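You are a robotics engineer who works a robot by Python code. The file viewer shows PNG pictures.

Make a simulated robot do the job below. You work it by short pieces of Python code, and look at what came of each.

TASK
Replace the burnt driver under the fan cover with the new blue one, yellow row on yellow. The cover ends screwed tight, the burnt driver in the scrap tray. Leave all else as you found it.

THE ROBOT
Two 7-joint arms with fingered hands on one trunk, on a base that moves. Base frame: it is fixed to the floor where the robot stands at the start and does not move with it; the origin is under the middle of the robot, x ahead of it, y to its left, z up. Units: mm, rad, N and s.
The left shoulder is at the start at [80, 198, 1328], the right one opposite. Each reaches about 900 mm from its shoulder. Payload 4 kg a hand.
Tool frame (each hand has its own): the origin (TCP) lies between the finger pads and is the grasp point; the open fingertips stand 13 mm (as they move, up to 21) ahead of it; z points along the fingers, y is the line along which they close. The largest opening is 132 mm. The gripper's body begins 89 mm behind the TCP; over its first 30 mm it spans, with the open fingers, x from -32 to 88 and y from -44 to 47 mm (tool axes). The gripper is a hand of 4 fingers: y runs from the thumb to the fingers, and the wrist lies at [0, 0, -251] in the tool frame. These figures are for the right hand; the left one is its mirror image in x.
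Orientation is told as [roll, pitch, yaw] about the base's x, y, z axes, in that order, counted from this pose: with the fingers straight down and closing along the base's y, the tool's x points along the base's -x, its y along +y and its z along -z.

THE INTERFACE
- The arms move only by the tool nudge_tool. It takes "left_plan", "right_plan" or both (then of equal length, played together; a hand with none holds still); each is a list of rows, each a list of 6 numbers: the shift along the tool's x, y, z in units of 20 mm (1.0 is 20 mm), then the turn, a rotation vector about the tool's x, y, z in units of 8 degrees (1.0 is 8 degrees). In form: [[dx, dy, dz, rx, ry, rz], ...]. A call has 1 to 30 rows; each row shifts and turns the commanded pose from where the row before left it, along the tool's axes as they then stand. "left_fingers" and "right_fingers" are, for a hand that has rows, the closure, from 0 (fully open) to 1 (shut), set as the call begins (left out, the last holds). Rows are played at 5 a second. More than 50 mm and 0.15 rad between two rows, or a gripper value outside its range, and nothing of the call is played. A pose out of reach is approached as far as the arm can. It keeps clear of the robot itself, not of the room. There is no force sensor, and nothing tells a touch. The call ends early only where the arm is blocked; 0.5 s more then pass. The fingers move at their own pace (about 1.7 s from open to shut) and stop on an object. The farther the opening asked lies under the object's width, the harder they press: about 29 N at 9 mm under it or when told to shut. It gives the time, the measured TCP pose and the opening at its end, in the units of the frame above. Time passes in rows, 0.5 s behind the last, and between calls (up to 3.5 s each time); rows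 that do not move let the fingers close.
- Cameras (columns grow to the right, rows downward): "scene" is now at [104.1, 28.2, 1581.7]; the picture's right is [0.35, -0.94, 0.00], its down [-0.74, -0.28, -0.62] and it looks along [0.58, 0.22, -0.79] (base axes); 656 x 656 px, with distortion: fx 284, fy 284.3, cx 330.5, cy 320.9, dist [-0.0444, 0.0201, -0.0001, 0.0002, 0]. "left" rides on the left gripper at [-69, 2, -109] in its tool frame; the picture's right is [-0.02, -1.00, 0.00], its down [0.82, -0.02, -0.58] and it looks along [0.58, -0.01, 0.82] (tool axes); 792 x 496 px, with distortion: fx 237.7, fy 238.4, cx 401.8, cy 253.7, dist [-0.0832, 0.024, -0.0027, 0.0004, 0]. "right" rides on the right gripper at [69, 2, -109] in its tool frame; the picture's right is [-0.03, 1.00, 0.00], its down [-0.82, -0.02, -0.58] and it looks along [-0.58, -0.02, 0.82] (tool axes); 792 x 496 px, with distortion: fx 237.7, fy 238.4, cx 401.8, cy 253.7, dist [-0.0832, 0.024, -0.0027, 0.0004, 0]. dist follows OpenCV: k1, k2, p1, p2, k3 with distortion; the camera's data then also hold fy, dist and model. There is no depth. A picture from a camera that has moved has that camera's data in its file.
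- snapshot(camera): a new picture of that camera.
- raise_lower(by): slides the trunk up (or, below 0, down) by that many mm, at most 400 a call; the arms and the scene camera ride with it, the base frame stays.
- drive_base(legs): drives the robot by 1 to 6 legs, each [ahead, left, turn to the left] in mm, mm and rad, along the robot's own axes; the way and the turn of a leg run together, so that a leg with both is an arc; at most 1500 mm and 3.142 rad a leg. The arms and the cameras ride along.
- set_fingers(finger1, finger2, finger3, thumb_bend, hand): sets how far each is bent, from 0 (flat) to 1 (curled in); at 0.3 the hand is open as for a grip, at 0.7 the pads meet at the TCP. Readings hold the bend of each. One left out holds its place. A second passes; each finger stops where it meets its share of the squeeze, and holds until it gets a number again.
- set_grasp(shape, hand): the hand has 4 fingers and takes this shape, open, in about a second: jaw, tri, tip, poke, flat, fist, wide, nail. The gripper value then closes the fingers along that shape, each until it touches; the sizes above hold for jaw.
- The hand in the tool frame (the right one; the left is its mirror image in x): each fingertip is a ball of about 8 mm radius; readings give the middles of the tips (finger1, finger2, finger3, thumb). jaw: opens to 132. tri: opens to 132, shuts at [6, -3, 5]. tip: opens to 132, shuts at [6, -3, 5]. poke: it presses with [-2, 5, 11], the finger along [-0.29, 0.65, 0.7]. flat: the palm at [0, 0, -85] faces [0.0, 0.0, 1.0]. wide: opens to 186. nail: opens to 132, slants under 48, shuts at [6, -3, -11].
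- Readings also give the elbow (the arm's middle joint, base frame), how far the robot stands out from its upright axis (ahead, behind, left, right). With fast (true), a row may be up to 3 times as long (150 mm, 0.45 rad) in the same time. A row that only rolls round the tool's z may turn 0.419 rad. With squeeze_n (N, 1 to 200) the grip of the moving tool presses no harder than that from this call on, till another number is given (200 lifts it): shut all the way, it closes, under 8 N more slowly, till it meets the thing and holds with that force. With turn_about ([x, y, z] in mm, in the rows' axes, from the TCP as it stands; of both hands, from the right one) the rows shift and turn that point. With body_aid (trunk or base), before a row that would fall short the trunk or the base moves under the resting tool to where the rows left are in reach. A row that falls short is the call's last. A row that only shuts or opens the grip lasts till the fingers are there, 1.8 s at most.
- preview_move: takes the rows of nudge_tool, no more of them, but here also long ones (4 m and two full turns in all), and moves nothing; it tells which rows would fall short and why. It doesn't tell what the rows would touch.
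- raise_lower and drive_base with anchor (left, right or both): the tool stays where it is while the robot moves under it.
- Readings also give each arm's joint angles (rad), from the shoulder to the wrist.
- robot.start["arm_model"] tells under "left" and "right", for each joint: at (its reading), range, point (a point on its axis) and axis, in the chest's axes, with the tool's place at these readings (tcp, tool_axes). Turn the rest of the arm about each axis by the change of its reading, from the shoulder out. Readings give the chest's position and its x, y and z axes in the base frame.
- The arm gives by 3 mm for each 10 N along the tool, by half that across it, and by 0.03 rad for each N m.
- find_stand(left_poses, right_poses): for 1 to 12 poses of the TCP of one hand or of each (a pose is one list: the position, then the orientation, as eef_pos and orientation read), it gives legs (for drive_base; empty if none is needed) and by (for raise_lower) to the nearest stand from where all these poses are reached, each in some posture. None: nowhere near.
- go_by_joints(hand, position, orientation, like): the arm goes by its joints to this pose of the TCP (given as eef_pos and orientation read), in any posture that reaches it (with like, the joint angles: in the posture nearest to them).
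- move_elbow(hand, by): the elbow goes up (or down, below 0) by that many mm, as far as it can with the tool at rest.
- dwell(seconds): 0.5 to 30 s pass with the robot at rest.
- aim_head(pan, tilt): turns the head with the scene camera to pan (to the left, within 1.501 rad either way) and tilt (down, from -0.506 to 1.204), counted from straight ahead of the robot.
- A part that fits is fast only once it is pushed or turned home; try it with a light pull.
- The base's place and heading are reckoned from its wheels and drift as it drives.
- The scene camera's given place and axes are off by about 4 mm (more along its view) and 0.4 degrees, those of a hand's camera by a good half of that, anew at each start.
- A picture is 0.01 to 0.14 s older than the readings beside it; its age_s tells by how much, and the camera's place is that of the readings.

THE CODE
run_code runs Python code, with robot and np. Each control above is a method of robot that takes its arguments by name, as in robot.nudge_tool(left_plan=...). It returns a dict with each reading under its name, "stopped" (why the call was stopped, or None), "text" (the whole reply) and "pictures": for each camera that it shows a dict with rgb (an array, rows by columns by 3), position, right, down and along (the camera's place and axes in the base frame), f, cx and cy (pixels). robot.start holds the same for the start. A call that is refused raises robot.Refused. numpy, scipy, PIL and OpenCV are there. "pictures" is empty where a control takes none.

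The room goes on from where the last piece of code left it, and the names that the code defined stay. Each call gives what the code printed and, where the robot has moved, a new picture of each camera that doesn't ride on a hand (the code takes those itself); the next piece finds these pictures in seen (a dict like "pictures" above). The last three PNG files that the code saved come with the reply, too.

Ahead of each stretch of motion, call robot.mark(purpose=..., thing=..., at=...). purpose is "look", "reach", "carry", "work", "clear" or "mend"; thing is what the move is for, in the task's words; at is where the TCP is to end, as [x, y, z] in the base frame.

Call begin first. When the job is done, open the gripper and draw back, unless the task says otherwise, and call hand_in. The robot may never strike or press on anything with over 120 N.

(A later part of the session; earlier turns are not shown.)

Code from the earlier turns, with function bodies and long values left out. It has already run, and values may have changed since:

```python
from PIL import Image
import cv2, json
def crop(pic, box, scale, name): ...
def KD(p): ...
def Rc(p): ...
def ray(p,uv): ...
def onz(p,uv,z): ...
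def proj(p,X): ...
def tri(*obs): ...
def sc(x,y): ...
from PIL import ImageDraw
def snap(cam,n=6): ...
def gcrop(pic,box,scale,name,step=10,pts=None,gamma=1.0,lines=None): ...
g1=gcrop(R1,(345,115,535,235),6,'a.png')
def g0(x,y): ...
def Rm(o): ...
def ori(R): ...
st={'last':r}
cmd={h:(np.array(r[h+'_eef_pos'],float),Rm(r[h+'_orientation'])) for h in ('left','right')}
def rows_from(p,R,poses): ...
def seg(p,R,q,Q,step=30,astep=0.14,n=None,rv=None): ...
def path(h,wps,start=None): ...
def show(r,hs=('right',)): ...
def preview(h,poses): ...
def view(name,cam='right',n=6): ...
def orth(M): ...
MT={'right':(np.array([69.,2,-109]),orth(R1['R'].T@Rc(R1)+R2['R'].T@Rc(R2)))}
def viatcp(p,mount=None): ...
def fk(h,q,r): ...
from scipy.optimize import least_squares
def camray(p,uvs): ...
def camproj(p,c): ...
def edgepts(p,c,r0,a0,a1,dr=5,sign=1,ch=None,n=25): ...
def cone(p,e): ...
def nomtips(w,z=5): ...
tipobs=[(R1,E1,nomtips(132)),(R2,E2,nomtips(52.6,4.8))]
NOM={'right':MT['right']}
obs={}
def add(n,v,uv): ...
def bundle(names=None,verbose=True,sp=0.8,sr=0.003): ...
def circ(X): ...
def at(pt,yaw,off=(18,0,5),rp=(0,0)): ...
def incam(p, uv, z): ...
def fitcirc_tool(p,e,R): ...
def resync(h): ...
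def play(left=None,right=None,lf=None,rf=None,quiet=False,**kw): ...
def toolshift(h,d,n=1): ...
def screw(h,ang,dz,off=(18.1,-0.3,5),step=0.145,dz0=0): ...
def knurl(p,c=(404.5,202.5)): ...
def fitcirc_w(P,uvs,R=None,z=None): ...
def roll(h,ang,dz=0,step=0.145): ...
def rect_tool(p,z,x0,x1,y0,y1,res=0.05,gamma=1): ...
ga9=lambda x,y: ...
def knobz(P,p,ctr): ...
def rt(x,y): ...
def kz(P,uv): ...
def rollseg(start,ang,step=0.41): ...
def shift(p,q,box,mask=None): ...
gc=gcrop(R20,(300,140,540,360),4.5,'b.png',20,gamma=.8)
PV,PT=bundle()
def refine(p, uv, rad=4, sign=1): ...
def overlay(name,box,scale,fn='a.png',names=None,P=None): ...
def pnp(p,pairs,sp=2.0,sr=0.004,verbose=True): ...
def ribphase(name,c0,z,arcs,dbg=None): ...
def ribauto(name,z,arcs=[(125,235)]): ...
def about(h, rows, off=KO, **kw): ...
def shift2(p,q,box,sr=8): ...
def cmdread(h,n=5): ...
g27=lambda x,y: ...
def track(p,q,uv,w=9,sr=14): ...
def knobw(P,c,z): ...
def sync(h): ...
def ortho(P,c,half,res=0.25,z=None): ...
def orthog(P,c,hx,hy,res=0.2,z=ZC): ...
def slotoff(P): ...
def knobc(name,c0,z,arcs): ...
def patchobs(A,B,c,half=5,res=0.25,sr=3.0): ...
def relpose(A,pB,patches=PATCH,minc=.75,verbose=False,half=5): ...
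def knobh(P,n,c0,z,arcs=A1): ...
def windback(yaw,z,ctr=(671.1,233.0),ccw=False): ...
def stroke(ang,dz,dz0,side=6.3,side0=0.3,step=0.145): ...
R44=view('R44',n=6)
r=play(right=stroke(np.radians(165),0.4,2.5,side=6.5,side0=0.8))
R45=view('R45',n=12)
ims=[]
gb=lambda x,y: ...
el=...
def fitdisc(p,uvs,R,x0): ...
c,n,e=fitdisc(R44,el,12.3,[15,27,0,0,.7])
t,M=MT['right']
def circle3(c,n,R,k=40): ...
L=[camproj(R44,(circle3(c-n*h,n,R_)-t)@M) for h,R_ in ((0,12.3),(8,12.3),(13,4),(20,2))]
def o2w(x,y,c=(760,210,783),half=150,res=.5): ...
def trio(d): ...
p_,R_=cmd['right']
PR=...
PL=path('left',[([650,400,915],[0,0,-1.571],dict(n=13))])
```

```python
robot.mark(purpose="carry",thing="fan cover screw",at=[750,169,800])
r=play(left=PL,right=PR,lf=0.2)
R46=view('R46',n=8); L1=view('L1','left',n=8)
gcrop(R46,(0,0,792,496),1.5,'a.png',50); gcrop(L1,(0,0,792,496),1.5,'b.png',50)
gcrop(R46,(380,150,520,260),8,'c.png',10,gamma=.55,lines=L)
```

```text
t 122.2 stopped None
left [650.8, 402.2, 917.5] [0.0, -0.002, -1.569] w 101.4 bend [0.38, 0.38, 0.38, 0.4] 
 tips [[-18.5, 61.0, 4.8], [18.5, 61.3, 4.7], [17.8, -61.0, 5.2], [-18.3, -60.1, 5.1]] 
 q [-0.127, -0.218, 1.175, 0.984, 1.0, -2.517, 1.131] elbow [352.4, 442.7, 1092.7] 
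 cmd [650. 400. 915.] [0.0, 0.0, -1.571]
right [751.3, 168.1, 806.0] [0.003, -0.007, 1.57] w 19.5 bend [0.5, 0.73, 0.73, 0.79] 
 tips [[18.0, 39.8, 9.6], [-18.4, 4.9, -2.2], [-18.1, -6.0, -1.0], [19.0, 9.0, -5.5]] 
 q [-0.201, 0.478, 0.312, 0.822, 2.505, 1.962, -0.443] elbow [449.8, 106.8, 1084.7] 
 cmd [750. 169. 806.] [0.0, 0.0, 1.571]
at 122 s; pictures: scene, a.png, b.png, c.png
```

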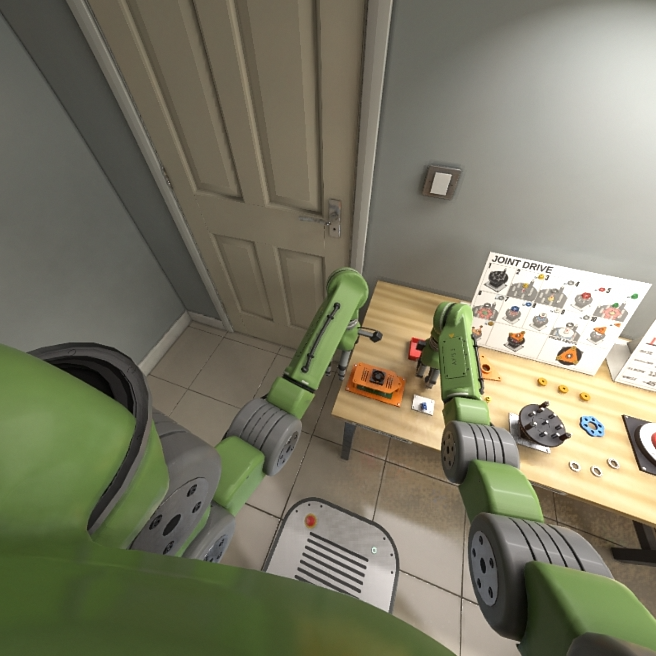

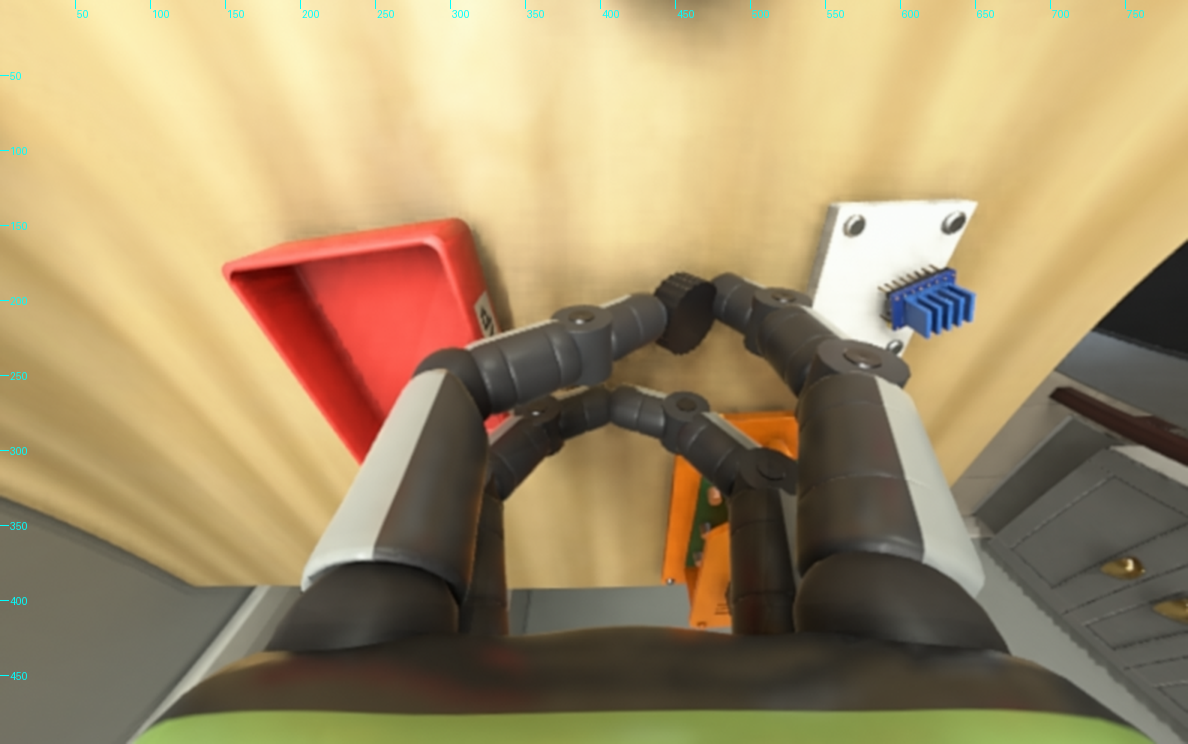

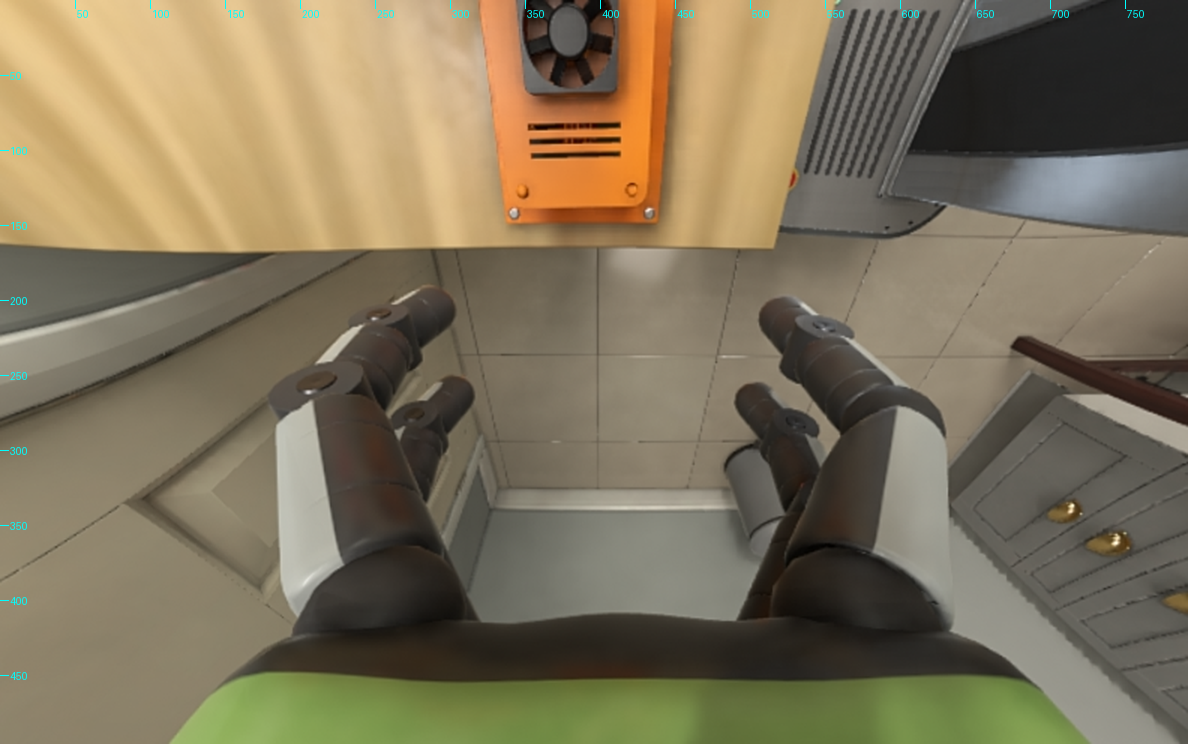

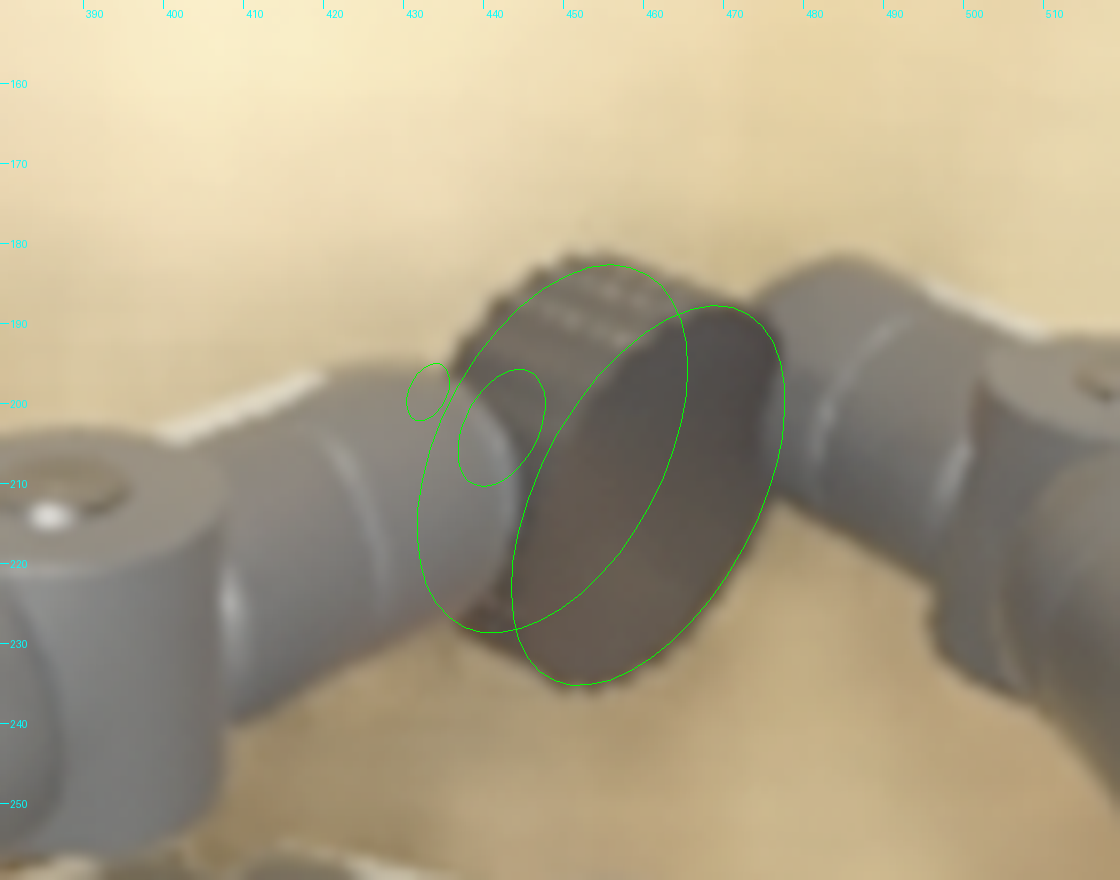

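```python
gn=gcrop(R46,(570,160,665,240),12,'b.png',10,gamma=.8)
r=play(right=toolshift('right',[0,0,7.0],n=3))
R47=view('R47',n=8)
gcrop(R47,(340,130,680,300),3.5,'a.png',20,gamma=.8)
```

```text
t 123.0 stopped None
right [750.3, 167.0, 798.8] [0.001, -0.005, 1.571] w 19.5 bend [0.5, 0.73, 0.73, 0.79] 
 tips [[18.0, 39.8, 9.6], [-18.4, 4.9, -2.2], [-18.1, -6.0, -1.0], [19.0, 9.0, -5.5]] 
 q [-0.202, 0.483, 0.295, 0.815, 2.519, 1.936, -0.429] elbow [450.4, 106.5, 1081.1] 
 cmd [750. 169. 799.] [0.0, 0.0, 1.571]
at 123 s; pictures: scene, b.png, a.png
```

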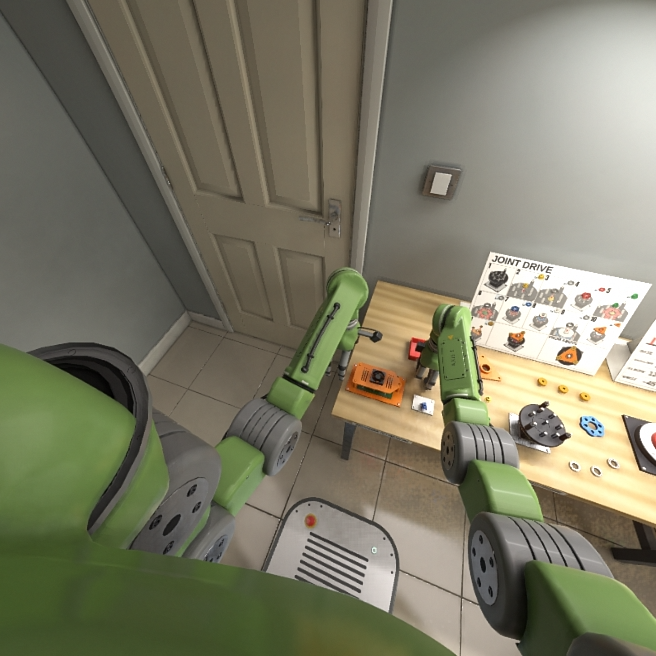

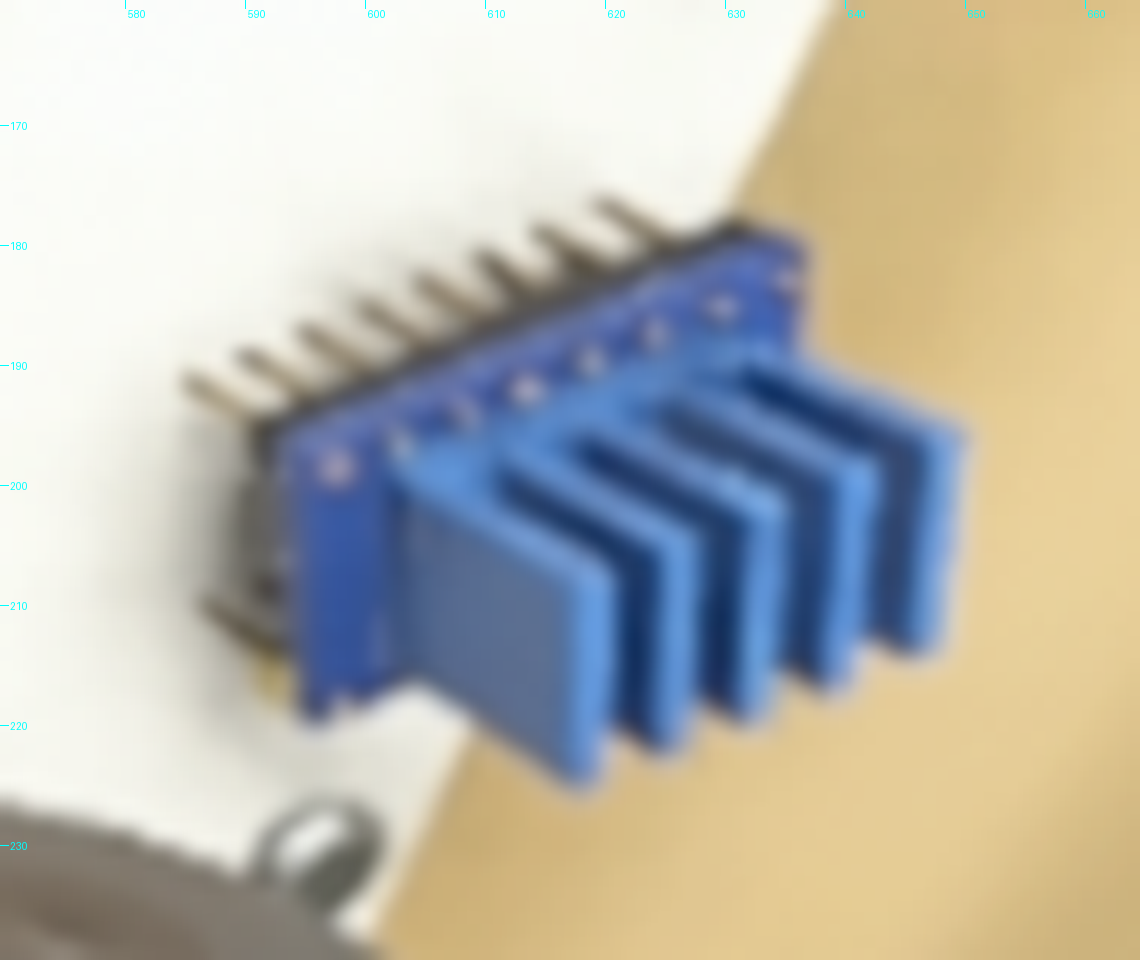

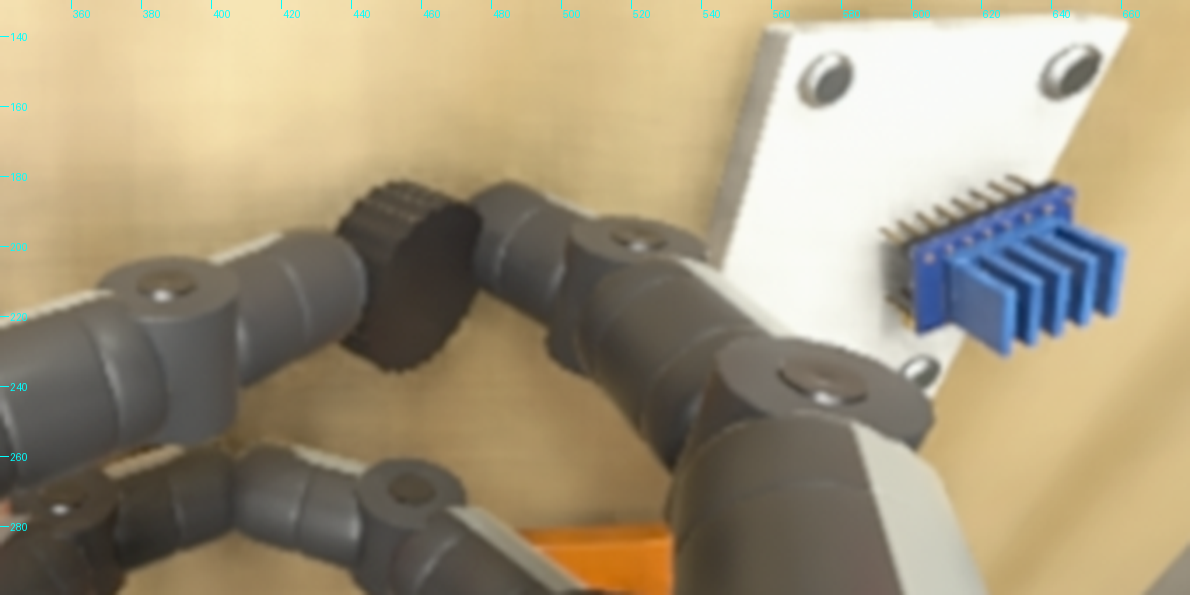

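```python
robot.mark(purpose="clear",thing="fan cover screw",at=[750,169,798])
r=play(right=toolshift('right',[0,0,1.0]),quiet=True)
r=robot.set_fingers(finger1=0.43,thumb_bend=0.66,hand='right'); st['last']=r; show(r)
R48=view('R48',n=8)
gcrop(R48,(340,130,560,300),5,'a.png',20,gamma=.8)
```

```text
t 125.0 stopped None
right [749.2, 168.7, 798.1] [0.002, -0.005, 1.572] w 52.6 bend [0.42, 0.73, 0.73, 0.66] 
 tips [[18.2, 53.2, 5.5], [-18.4, 4.9, -2.2], [-18.1, -6.0, -1.0], [19.0, -14.1, 5.3]] 
 q [-0.204, 0.482, 0.295, 0.815, 2.517, 1.939, -0.429] elbow [448.4, 105.9, 1084.6] 
 cmd [750. 169. 798.] [0.0, 0.0, 1.571]
at 125 s; pictures: scene, a.png
```

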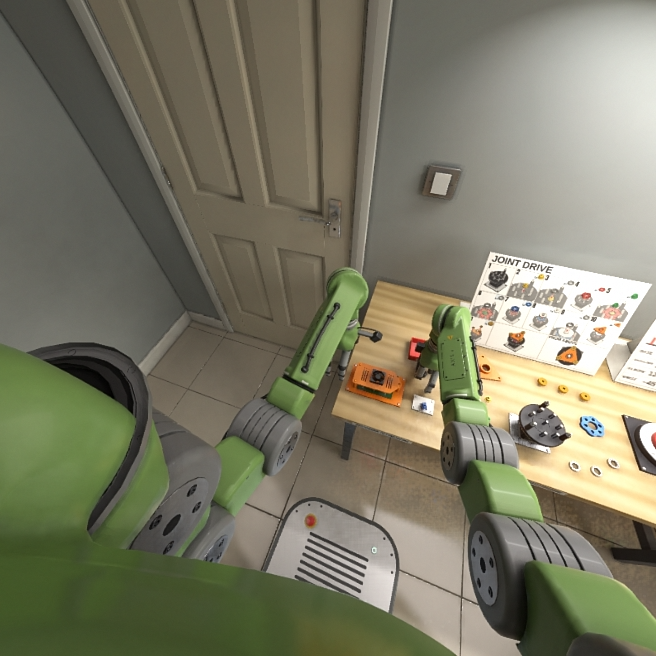

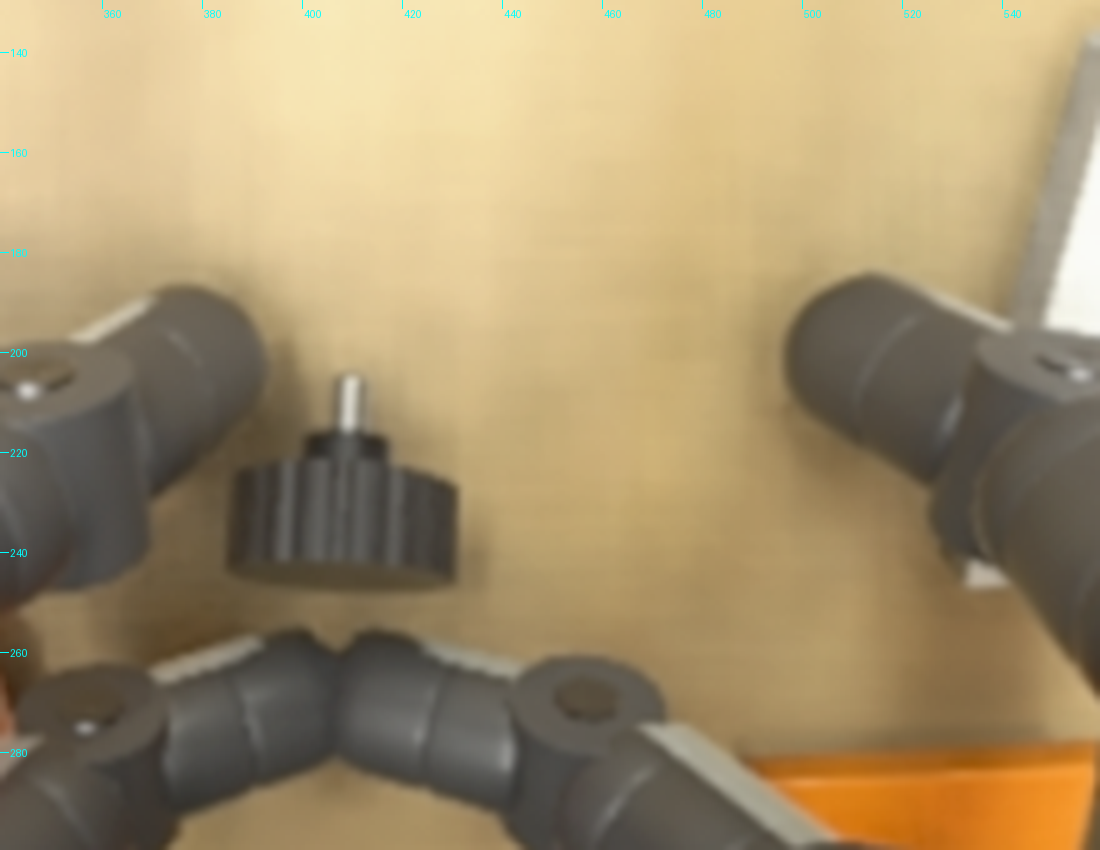

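```python
sync('right'); sync('left')
p_,R_=cmd['right']
PR=path('right',[(p_+[0,0,26],None,dict(n=3)),([725,115,865],None,dict(n=6))])
PL=path('left',[(cmd['left'][0],None,dict(n=2)),([668,310,875],[0,0,-1.59],dict(n=7))])
print(preview('left',PL))
robot.mark(purpose="reach",thing="fan cover",at=[669,299,826])
r=play(left=PL,right=PR)
R49=view('R49',n=8); L2=view('L2','left',n=8)
gcrop(R49,(200,100,640,330),2.7,'a.png',20); gl2=gcrop(L2,(250,0,560,290),3.8,'b.png',20); gl1=gcrop(L1,(260,0,550,290),3.8,'c.png',20)
```

```text
every row is in reach
left fingertips at the last pose, as now bent (base frame): [[729.0, 291.0, 871.0], [730.0, 327.0, 871.0], [608.0, 329.0, 870.0], [608.0, 293.0, 870.0]]
t 127.8 stopped None
left [666.7, 309.8, 873.5] [0.004, 0.004, -1.585] w 101.4 bend [0.38, 0.38, 0.38, 0.4] 
 tips [[-18.5, 61.0, 4.8], [18.5, 61.3, 4.7], [17.8, -61.0, 5.2], [-18.3, -60.1, 5.1]] 
 q [-0.326, -0.028, 0.962, 0.895, 0.84, -2.306, 1.159] elbow [376.1, 410.3, 1084.1] 
 cmd [668. 310. 875.] [0.0, 0.0, -1.59]
right [724.8, 112.6, 865.1] [0.002, -0.005, 1.572] w 51.6 bend [0.43, 0.73, 0.73, 0.67] 
 tips [[17.8, 51.9, 4.5], [-18.4, 4.9, -2.2], [-18.1, -6.0, -1.0], [19.0, -14.1, 5.3]] 
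 q [-0.103, 0.243, 0.604, 0.988, 2.295, 2.316, -0.75] elbow [417.7, 79.1, 1074.3] 
 cmd [725. 115. 865.] [0.0, 0.0, 1.571]
at 128 s; pictures: scene, a.png, b.png, c.png
```

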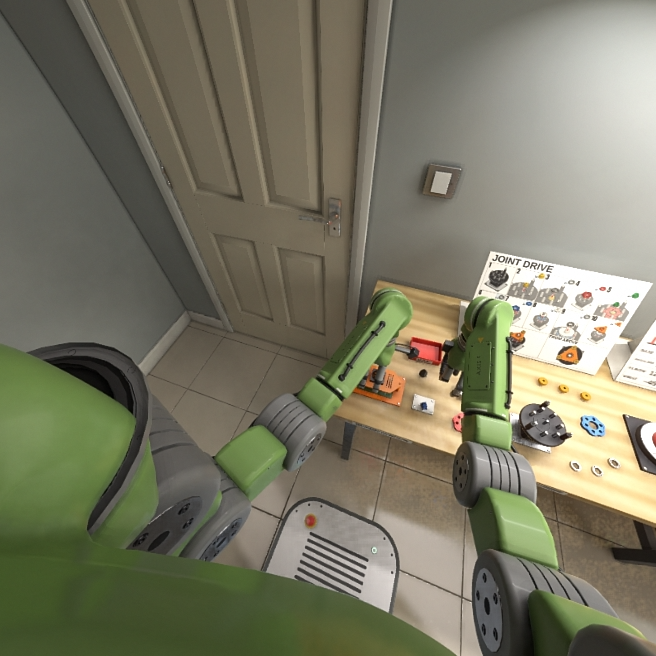

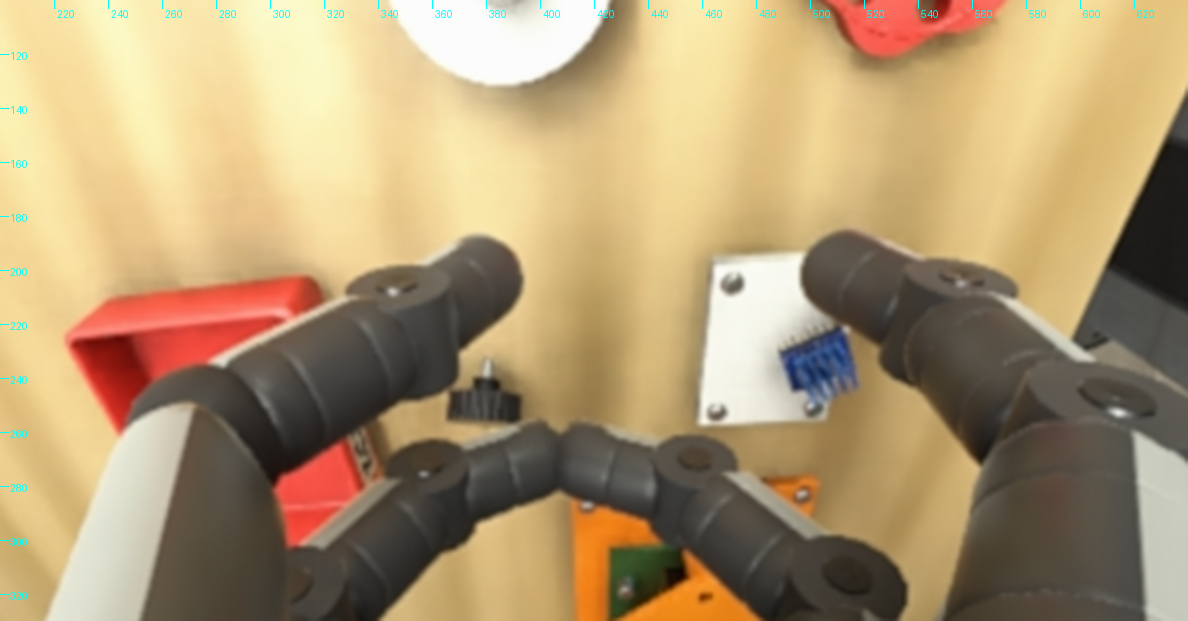

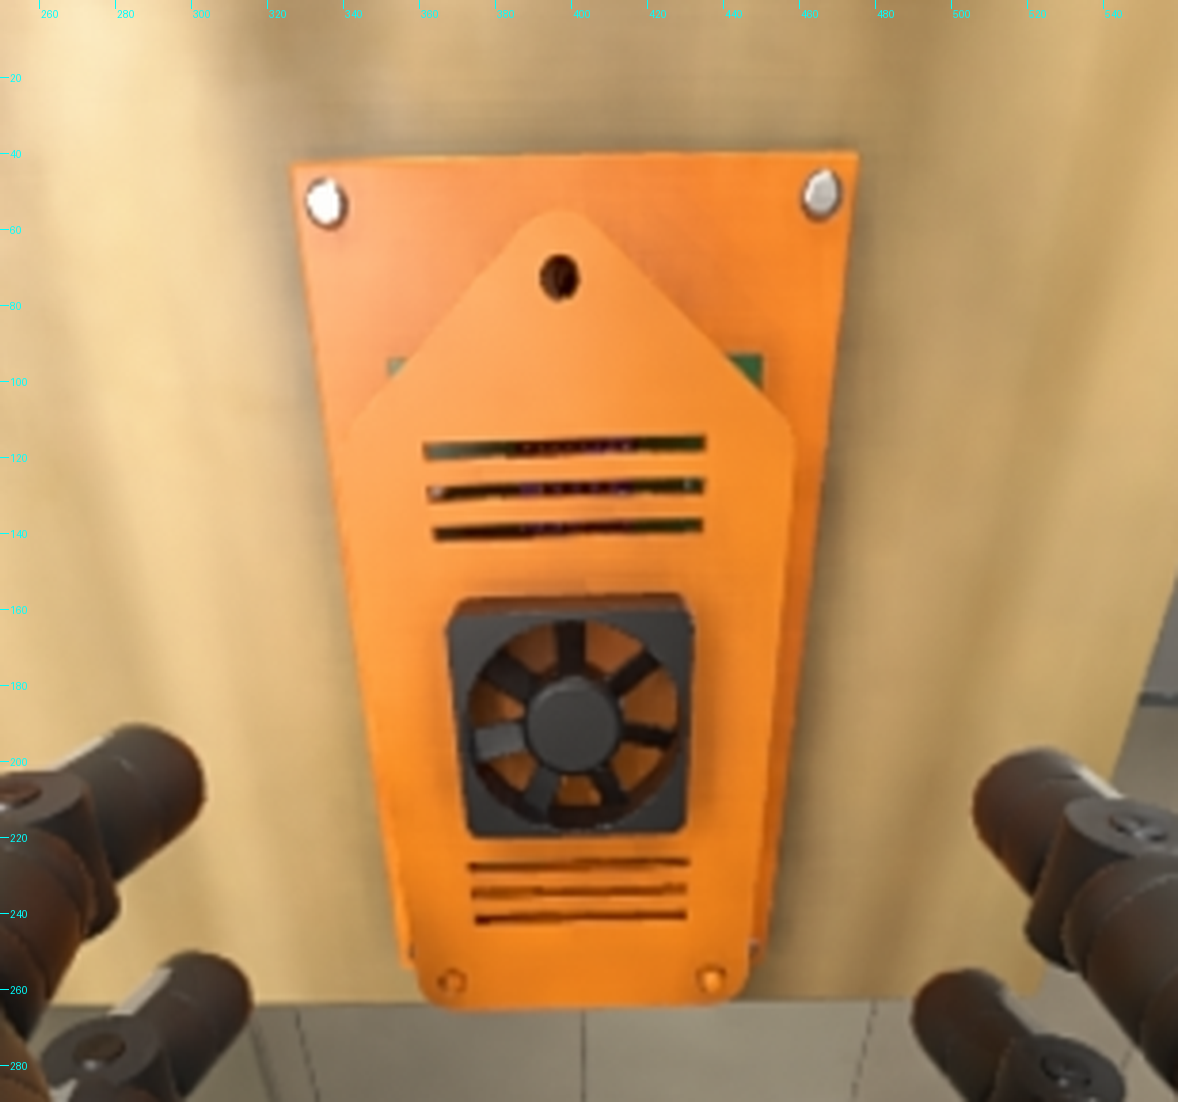

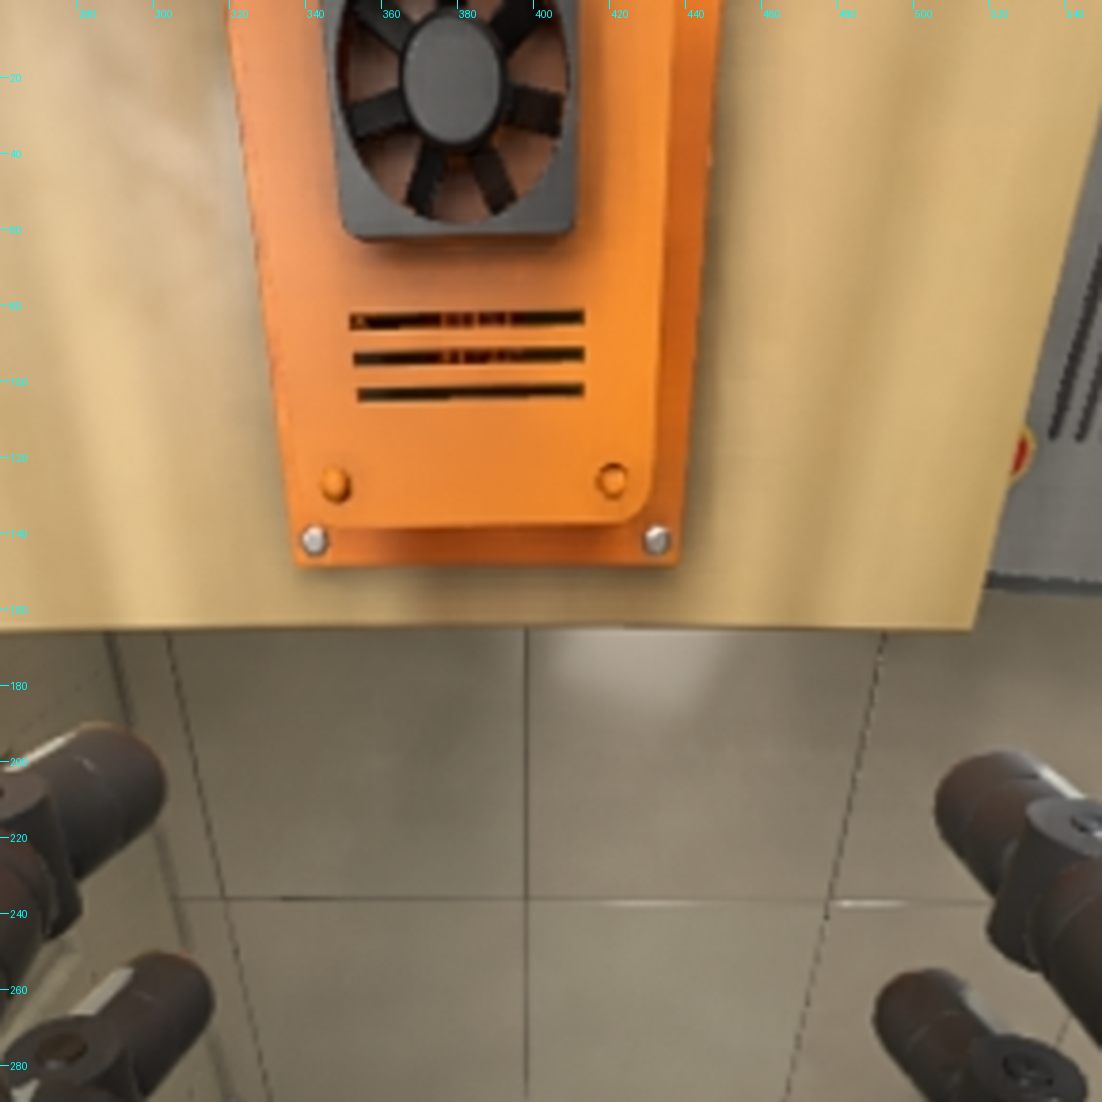

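```python
NOM['left']=(np.array([-69.,2,-109]),orth(L1['R'].T@Rc(L1)+L2['R'].T@Rc(L2))); MT['left']=NOM['left']
EL=[edgepts(L2,(286,206.5),16.5,-120,45,dr=4),edgepts(L2,(301.5,264),14,-110,40,dr=4),edgepts(L2,(504,268.5),14,140,290,dr=4),edgepts(L2,(522.5,213),16.5,135,295,dr=4)]
gcrop(L2,(260,170,550,290),4,'a.png',pts=np.vstack(EL))
tipobs.append((L2,EL,np.array([[-18,61,5],[18,61,5],[18,-61,5],[-18,-60.3,5]],float)))
for n,b in [('scr br',(326,203)),('scr fr',(821,193)),('hole',(560,277)),('pcb br',(387,358)),('pcb fr',(762,354)),('s1b',(423,452)),('s1f',(706,442)),('s3b',(433,535)),('s3f',(704,525)),('fan',(573,724)),('pinB',(452,981)),('pinF',(711,978)),('base br',(289,164)),('base fr',(859,151)),('s6b',(475,920)),('s6f',(687,915))]:
    add(n,'L2',gl2(*b))
for n,b in [('fan',(452,81)),('pinB',(336,485)),('pinF',(613,480)),('scr bl',(314,539)),('scr fl',(657,539)),('table',(972,630)),('s6b',(357,395)),('s6f',(584,390))]:
    add(n,'L1',gl1(*b))
add('scr fl','R1',g1(1021,110)); add('table','R1',(837/1.5,26/1.5)); add('table','R4',(147/1.5,76/1.5)); add('table','R14',(196/1.5,291/1.5))
g45=lambda x,y:(280+(x+.5)/4-.5,60+(y+.5)/4-.5)
for n,b in [('hole',(548,524)),('scr fr',(731,206)),('scr br',(304,524)),('pcb fr',(756,375)),('base fr',(745,144)),('base br',(261,514)),('pad s bl',(336,103)),('pad bl',(332,166))]: add(n,'R45',g45(*b))
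g49=lambda x,y:(200+(x+.5)/2.7-.5,100+(y+.5)/2.7-.5)
for n,b in [('hole',(705,597)),('scr fr',(803,494)),('pad s bl',(716,412)),('pad br',(714,256)),('pad bl',(699,423)),('pcb br',(610,548))]: add(n,'R49',g49(*b))
PV,PT=bundle(sp=1.0)
```

```text
cost 108.80968158322915 ball 7.897271461409773
left mount [ -68.96    1.48 -106.71] [-0.0107, 0.0005, 0.0025]
right mount [  64.27   -1.41 -103.86] [-0.0008, 0.0052, -0.0024]
L1 [-0.12  0.36 -0.15] [0.0006, -0.001, -0.0039]
L2 [-0.43  0.71  0.04] [0.0009, -0.0029, 0.001]
R1 [ 0.35  0.57 -0.14] [0.002, -0.0005, 0.0005]
R13 [-0.7  -0.06  0.55] [0.0011, 0.0017, -0.0008]
R14 [ 1.17 -1.34 -1.07] [-0.0009, -0.0002, -0.002]
R2 [-0.38 -0.7  -0.4 ] [-0.0, -0.0003, 0.002]
R20 [ 0.48 -0.69  0.09] [-0.0012, 0.0006, -0.0011]
R4 [-0.11  0.97  0.08] [-0.0022, 0.0012, 0.0033]
R45 [-0.58 -0.66 -0.04] [-0.0012, -0.0013, 0.0018]
R49 [0.22 0.78 0.42] [0.0017, -0.0005, 0.0009]
R7 [-0.27  0.01 -0.32] [-0.0011, 0.0002, 0.0012]
R9b [ 0.47 -0.08  0.87] [0.002, 0.0038, -0.0045]
knob [670.94 233.28 835.2 ] {'R1': 0.2, 'R2': 0.1, 'R4': 0.3, 'R7': 0.3}
fan [669.2  297.1  830.82] {'R1': 0.3, 'R2': 0.4, 'R4': 0.6, 'R9b': 0.7, 'R7': 0.3, 'R14': 0.3, 'R20': 0.4, 'L2': 0.6, 'L1': 0.2}
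scr fr [629.26 218.68 785.83] {'R1': 0.1, 'R2': 0.2, 'R4': 0.2, 'R9b': 0.5, 'R13': 0.4, 'R20': 0.4, 'L2': 0.9, 'R45': 0.5, 'R49': 0.4}
scr br [713.28 221.02 786.05] {'R1': 0.4, 'R2': 0.1, 'R4': 0.1, 'R9b': 0.2, 'R7': 0.4, 'R14': 0.3, 'R20': 0.3, 'L2': 0.4, 'R45': 0.3}
s1f [648.43 254.42 822.02] {'R1': 0.3, 'R2': 0.2, 'R4': 0.5, 'R9b': 0.3, 'R7': 0.5, 'R13': 0.7, 'R20': 0.5, 'L2': 1.3}
s1b [692.06 255.76 822.73] {'R1': 0.1, 'R2': 0.3, 'R4': 0.2, 'R7': 0.3, 'R14': 0.4, 'R20': 0.5, 'L2': 1.6}
s3f [648.11 266.4  821.85] {'R1': 0.1, 'R2': 0.2, 'R4': 0.5, 'R9b': 0.2, 'R7': 0.2, 'R13': 0.2, 'R20': 0.6, 'L2': 0.7}
s3b [691.73 267.62 822.37] {'R1': 0.1, 'R2': 0.2, 'R4': 0.2, 'R9b': 0.9, 'R7': 0.3, 'R14': 0.2, 'R20': 0.2, 'L2': 1.4}
pad fl [629.38 180.63 786.9 ] {'R1': 0.4, 'R2': 0.1, 'R4': 0.1, 'R9b': 0.5, 'R13': 0.4, 'R20': 0.3}
pad bl [675.1  181.89 787.2 ] {'R1': 0.2, 'R2': 0.4, 'R4': 0.5, 'R9b': 0.4, 'R7': 0.3, 'R14': 0.4, 'R20': 0.9, 'R45': 0.5, 'R49': 0.3}
pad br [677.22 121.3  785.24] {'R1': 0.2, 'R2': 0.2, 'R9b': 0.3, 'R13': 0.5, 'R49': 0.5}
pad fr [631.33 121.43 787.59] {'R1': 0.2, 'R2': 0.6, 'R9b': 0.2, 'R13': 0.2}
pad s fl [635.47 175.07 788.53] {'R1': 0.1, 'R2': 0.8, 'R4': 0.3, 'R9b': 0.4, 'R13': 0.4, 'R20': 0.1}
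pad s bl [669.42 176.08 788.02] {'R1': 0.4, 'R2': 0.2, 'R4': 0.3, 'R9b': 0.6, 'R7': 0.3, 'R14': 0.5, 'R20': 0.1, 'R45': 0.1, 'R49': 0.6}
pinF [639.42 356.57 821.66] {'R14': 0.3, 'R1': 0.1, 'R20': 0.2, 'L2': 0.4, 'L1': 0.4}
pcb br [704.44 244.16 787.03] {'R14': 0.4, 'R20': 0.4, 'L2': 0.5, 'R49': 0.4}
pcb fr [636.74 242.59 787.25] {'R13': 0.3, 'R1': 0.3, 'R9b': 0.5, 'L2': 0.4, 'R45': 0.1}
pcb fl [634.06 347.77 788.24] {'R13': 0.1, 'R1': 0.3}
pinB [695.63 358.03 822.14] {'R13': 0.3, 'R1': 0.1, 'L2': 0.2, 'L1': 0.3}
hole [672.52 233.26 821.62] {'L2': 1.5, 'R45': 0.5, 'R49': 0.8}
base br [718.7  215.59 785.39] {'L2': 0.1, 'R45': 0.2}
base fr [623.27 213.14 784.22] {'L2': 0.3, 'R45': 0.3}
s6b [689.62 342.04 822.54] {'L2': 0.2, 'L1': 0.2}
s6f [645.72 340.58 821.46] {'L2': 0.2, 'L1': 0.2}
scr fl [625.25 373.42 784.8 ] {'L1': 0.1, 'R1': 0.1}
table [537.21 394.32 776.18] {'L1': 0.2, 'R1': 0.2, 'R4': 0.4, 'R14': 0.3}
at 128 s; pictures: a.png
```

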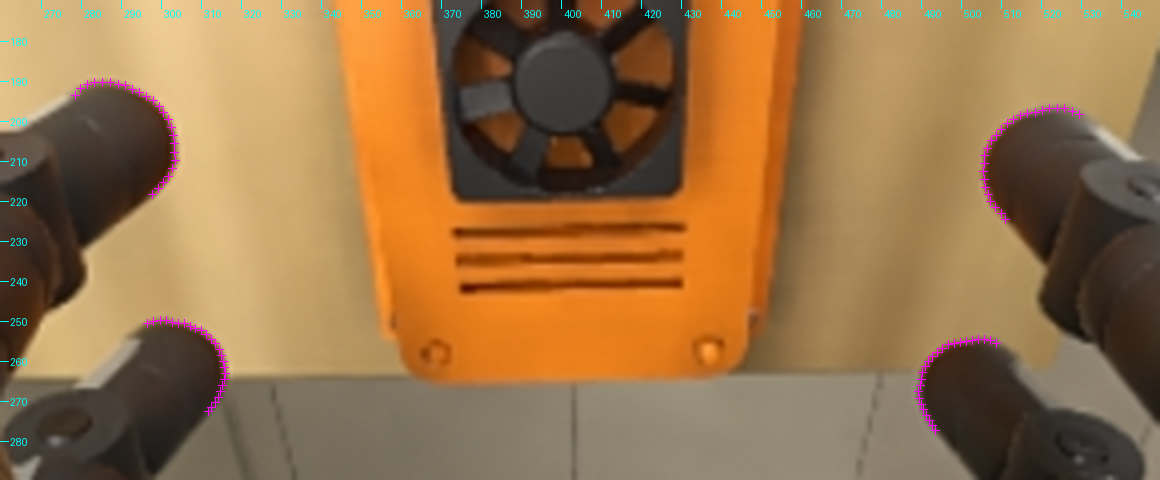

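```python
for n in ('hole','s1b','s1f','s3b','s3f','fan','s6b','s6f','pinB','pinF'):
    for v in ('L2',):
        if v in obs[n]: print(n,onz(PV[v],obs[n][v],PT[n][2] if n=='fan' else 822.1),PT[n])
for n in ('hole','s1b','s1f','s3b','s3f'): obs[n].pop('L2',None)
PV,PT=bundle(sp=1.0,verbose=False); print(MT['left'][0],PV['L2']['tcp'],L2['tcp'],PT['fan'],PT['knob'],PT['hole'],PT['s1f'],PT['pinF'])
im=ortho(PV['L2'],[669,297,822.1],85,0.15); im=Image.fromarray(im); d=ImageDraw.Draw(im)
for k in range(-80,81,10):
    x=(85+k)/.15; d.text((x,0),str(297-k),fill=(0,255,255)); d.line([(x,10),(x,20)],fill=(0,255,255)); d.text((0,x),str(669-k),fill=(0,255,255)); d.line([(20,x),(30,x)],fill=(0,255,255))
im.save('a.png')
```

```text
hole [671.7 233.3 822.1] [672.52 233.26 821.62]
s1b [693.11 256.03 822.1 ] [692.06 255.76 822.73]
s1f [649.17 254.22 822.1 ] [648.43 254.42 822.02]
s3b [692.43 268.2  822.1 ] [691.73 267.62 822.37]
s3f [648.51 266.19 822.1 ] [648.11 266.4  821.85]
fan [669.22 296.69 830.82] [669.2  297.1  830.82]
s6b [689.52 342.29 822.1 ] [689.62 342.04 822.54]
s6f [645.67 340.16 822.1 ] [645.72 340.58 821.46]
pinB [695.47 358.14 822.1 ] [695.63 358.03 822.14]
pinF [639.21 356.06 822.1 ] [639.42 356.57 821.66]
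[ -68.76    2.13 -106.81] [666.67 310.73 873.57] [666.7 309.8 873.5] [669.09 297.08 830.9 ] [670.79 233.28 835.3 ] [673.04 233.03 821.87] [648.24 254.42 822.16] [639.36 356.49 821.79]
at 128 s; pictures: a.png
```

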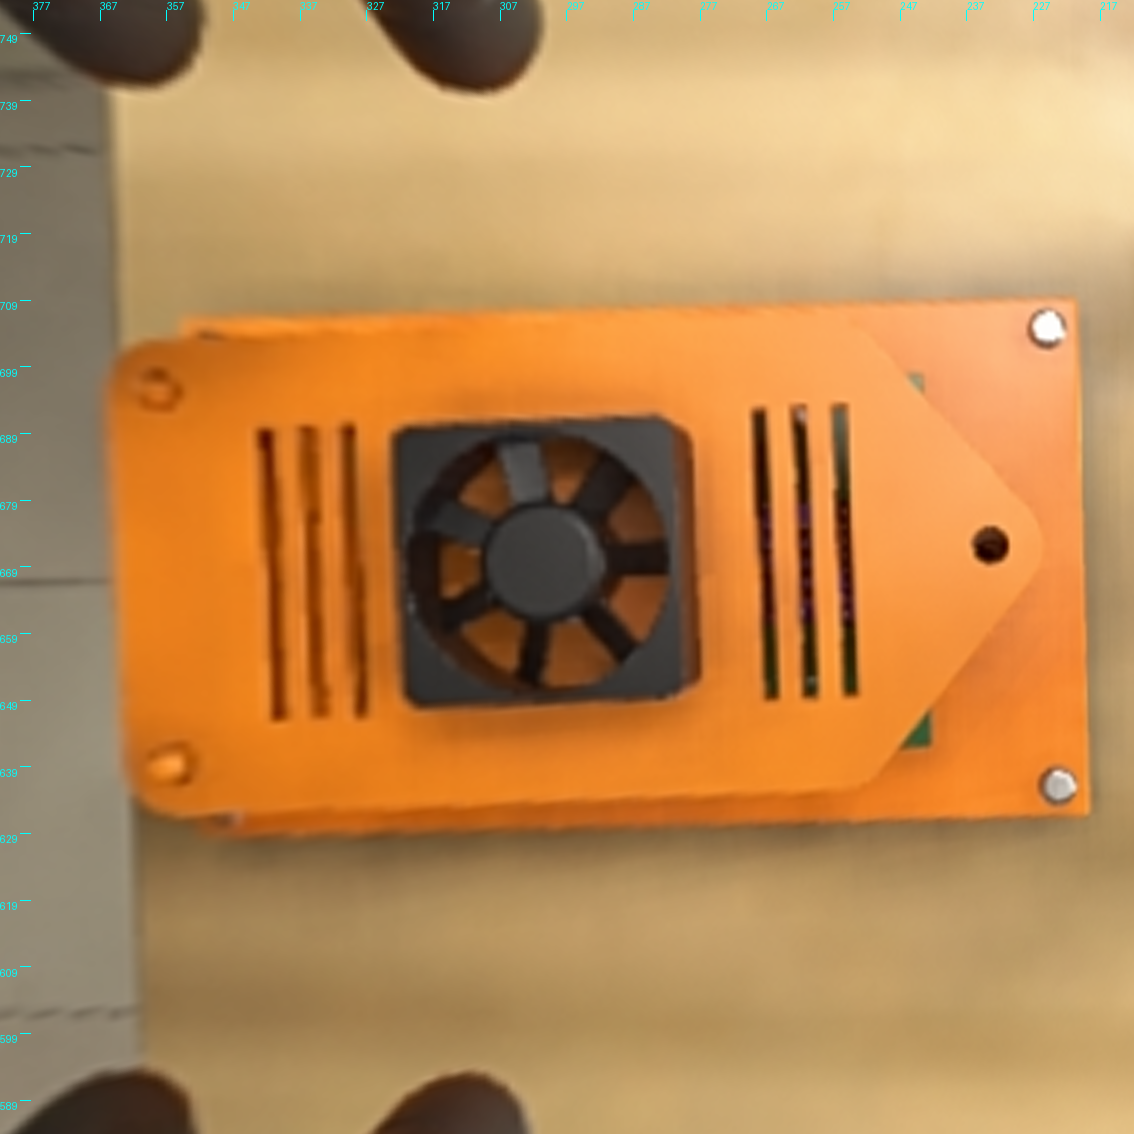

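```python
sync('left'); print(cmd['left'][0],ori(cmd['left'][1]))
PL=path('left',[([669.8,299,845],[0,0,-1.53],dict(n=3)),([669.8,298,826.3],[0,0,-1.53],dict(n=3))])
print(preview('left',PL))
robot.mark(purpose="reach",thing="fan cover",at=[669.8,298,826])
r=play(left=PL,lf=0.3)
L3=view('L3','left',n=8); gl3=overlay('L3',(240,0,570,310),3.5)
```

```text
[668.4  310.13 875.35] [ 0.    0.   -1.59]
every row is in reach
left fingertips at the last pose, as now bent (base frame): [[732.0, 283.0, 822.0], [730.0, 319.0, 822.0], [608.0, 313.0, 821.0], [611.0, 277.0, 821.0]]
t 129.4 stopped None
left [669.6, 298.3, 826.5] [-0.001, -0.003, -1.528] w 91.6 bend [0.42, 0.42, 0.42, 0.43] 
 tips [[-17.7, 54.1, 6.1], [18.2, 53.5, 5.6], [18.2, -54.0, 6.7], [-17.9, -55.0, 5.3]] 
 q [-0.346, 0.037, 0.817, 0.848, 0.717, -2.096, 1.108] elbow [378.5, 404.5, 1073.6] 
 cmd [669.8 298.  826.3] [0.0, 0.0, -1.53]
{'knob': [414.1, 103.7], 'fan': [405.3, 246.9], 'scr fr': [493.9, 74.7], 'scr br': [328.8, 66.6], 's1f': [458.2, 160.2], 's1b': [361.6, 156.2], 's3f': [454.0, 185.7], 's3b': [362.8, 182.0], 'pcb br': [347.9, 118.5], 'pcb fr': [470.3, 124.7], 'pcb fl': [444.4, 273.4], 'hole': [407.4, 101.2], 'base br': [317.0, 53.1], 'base fr': [507.2, 62.7], 's6b': [368.7, 295.6], 's6f': [435.5, 296.4], 'scr fl': [448.8, 294.2], 'table': [531.3, 306.8]}
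at 129 s; pictures: scene, a.png
```

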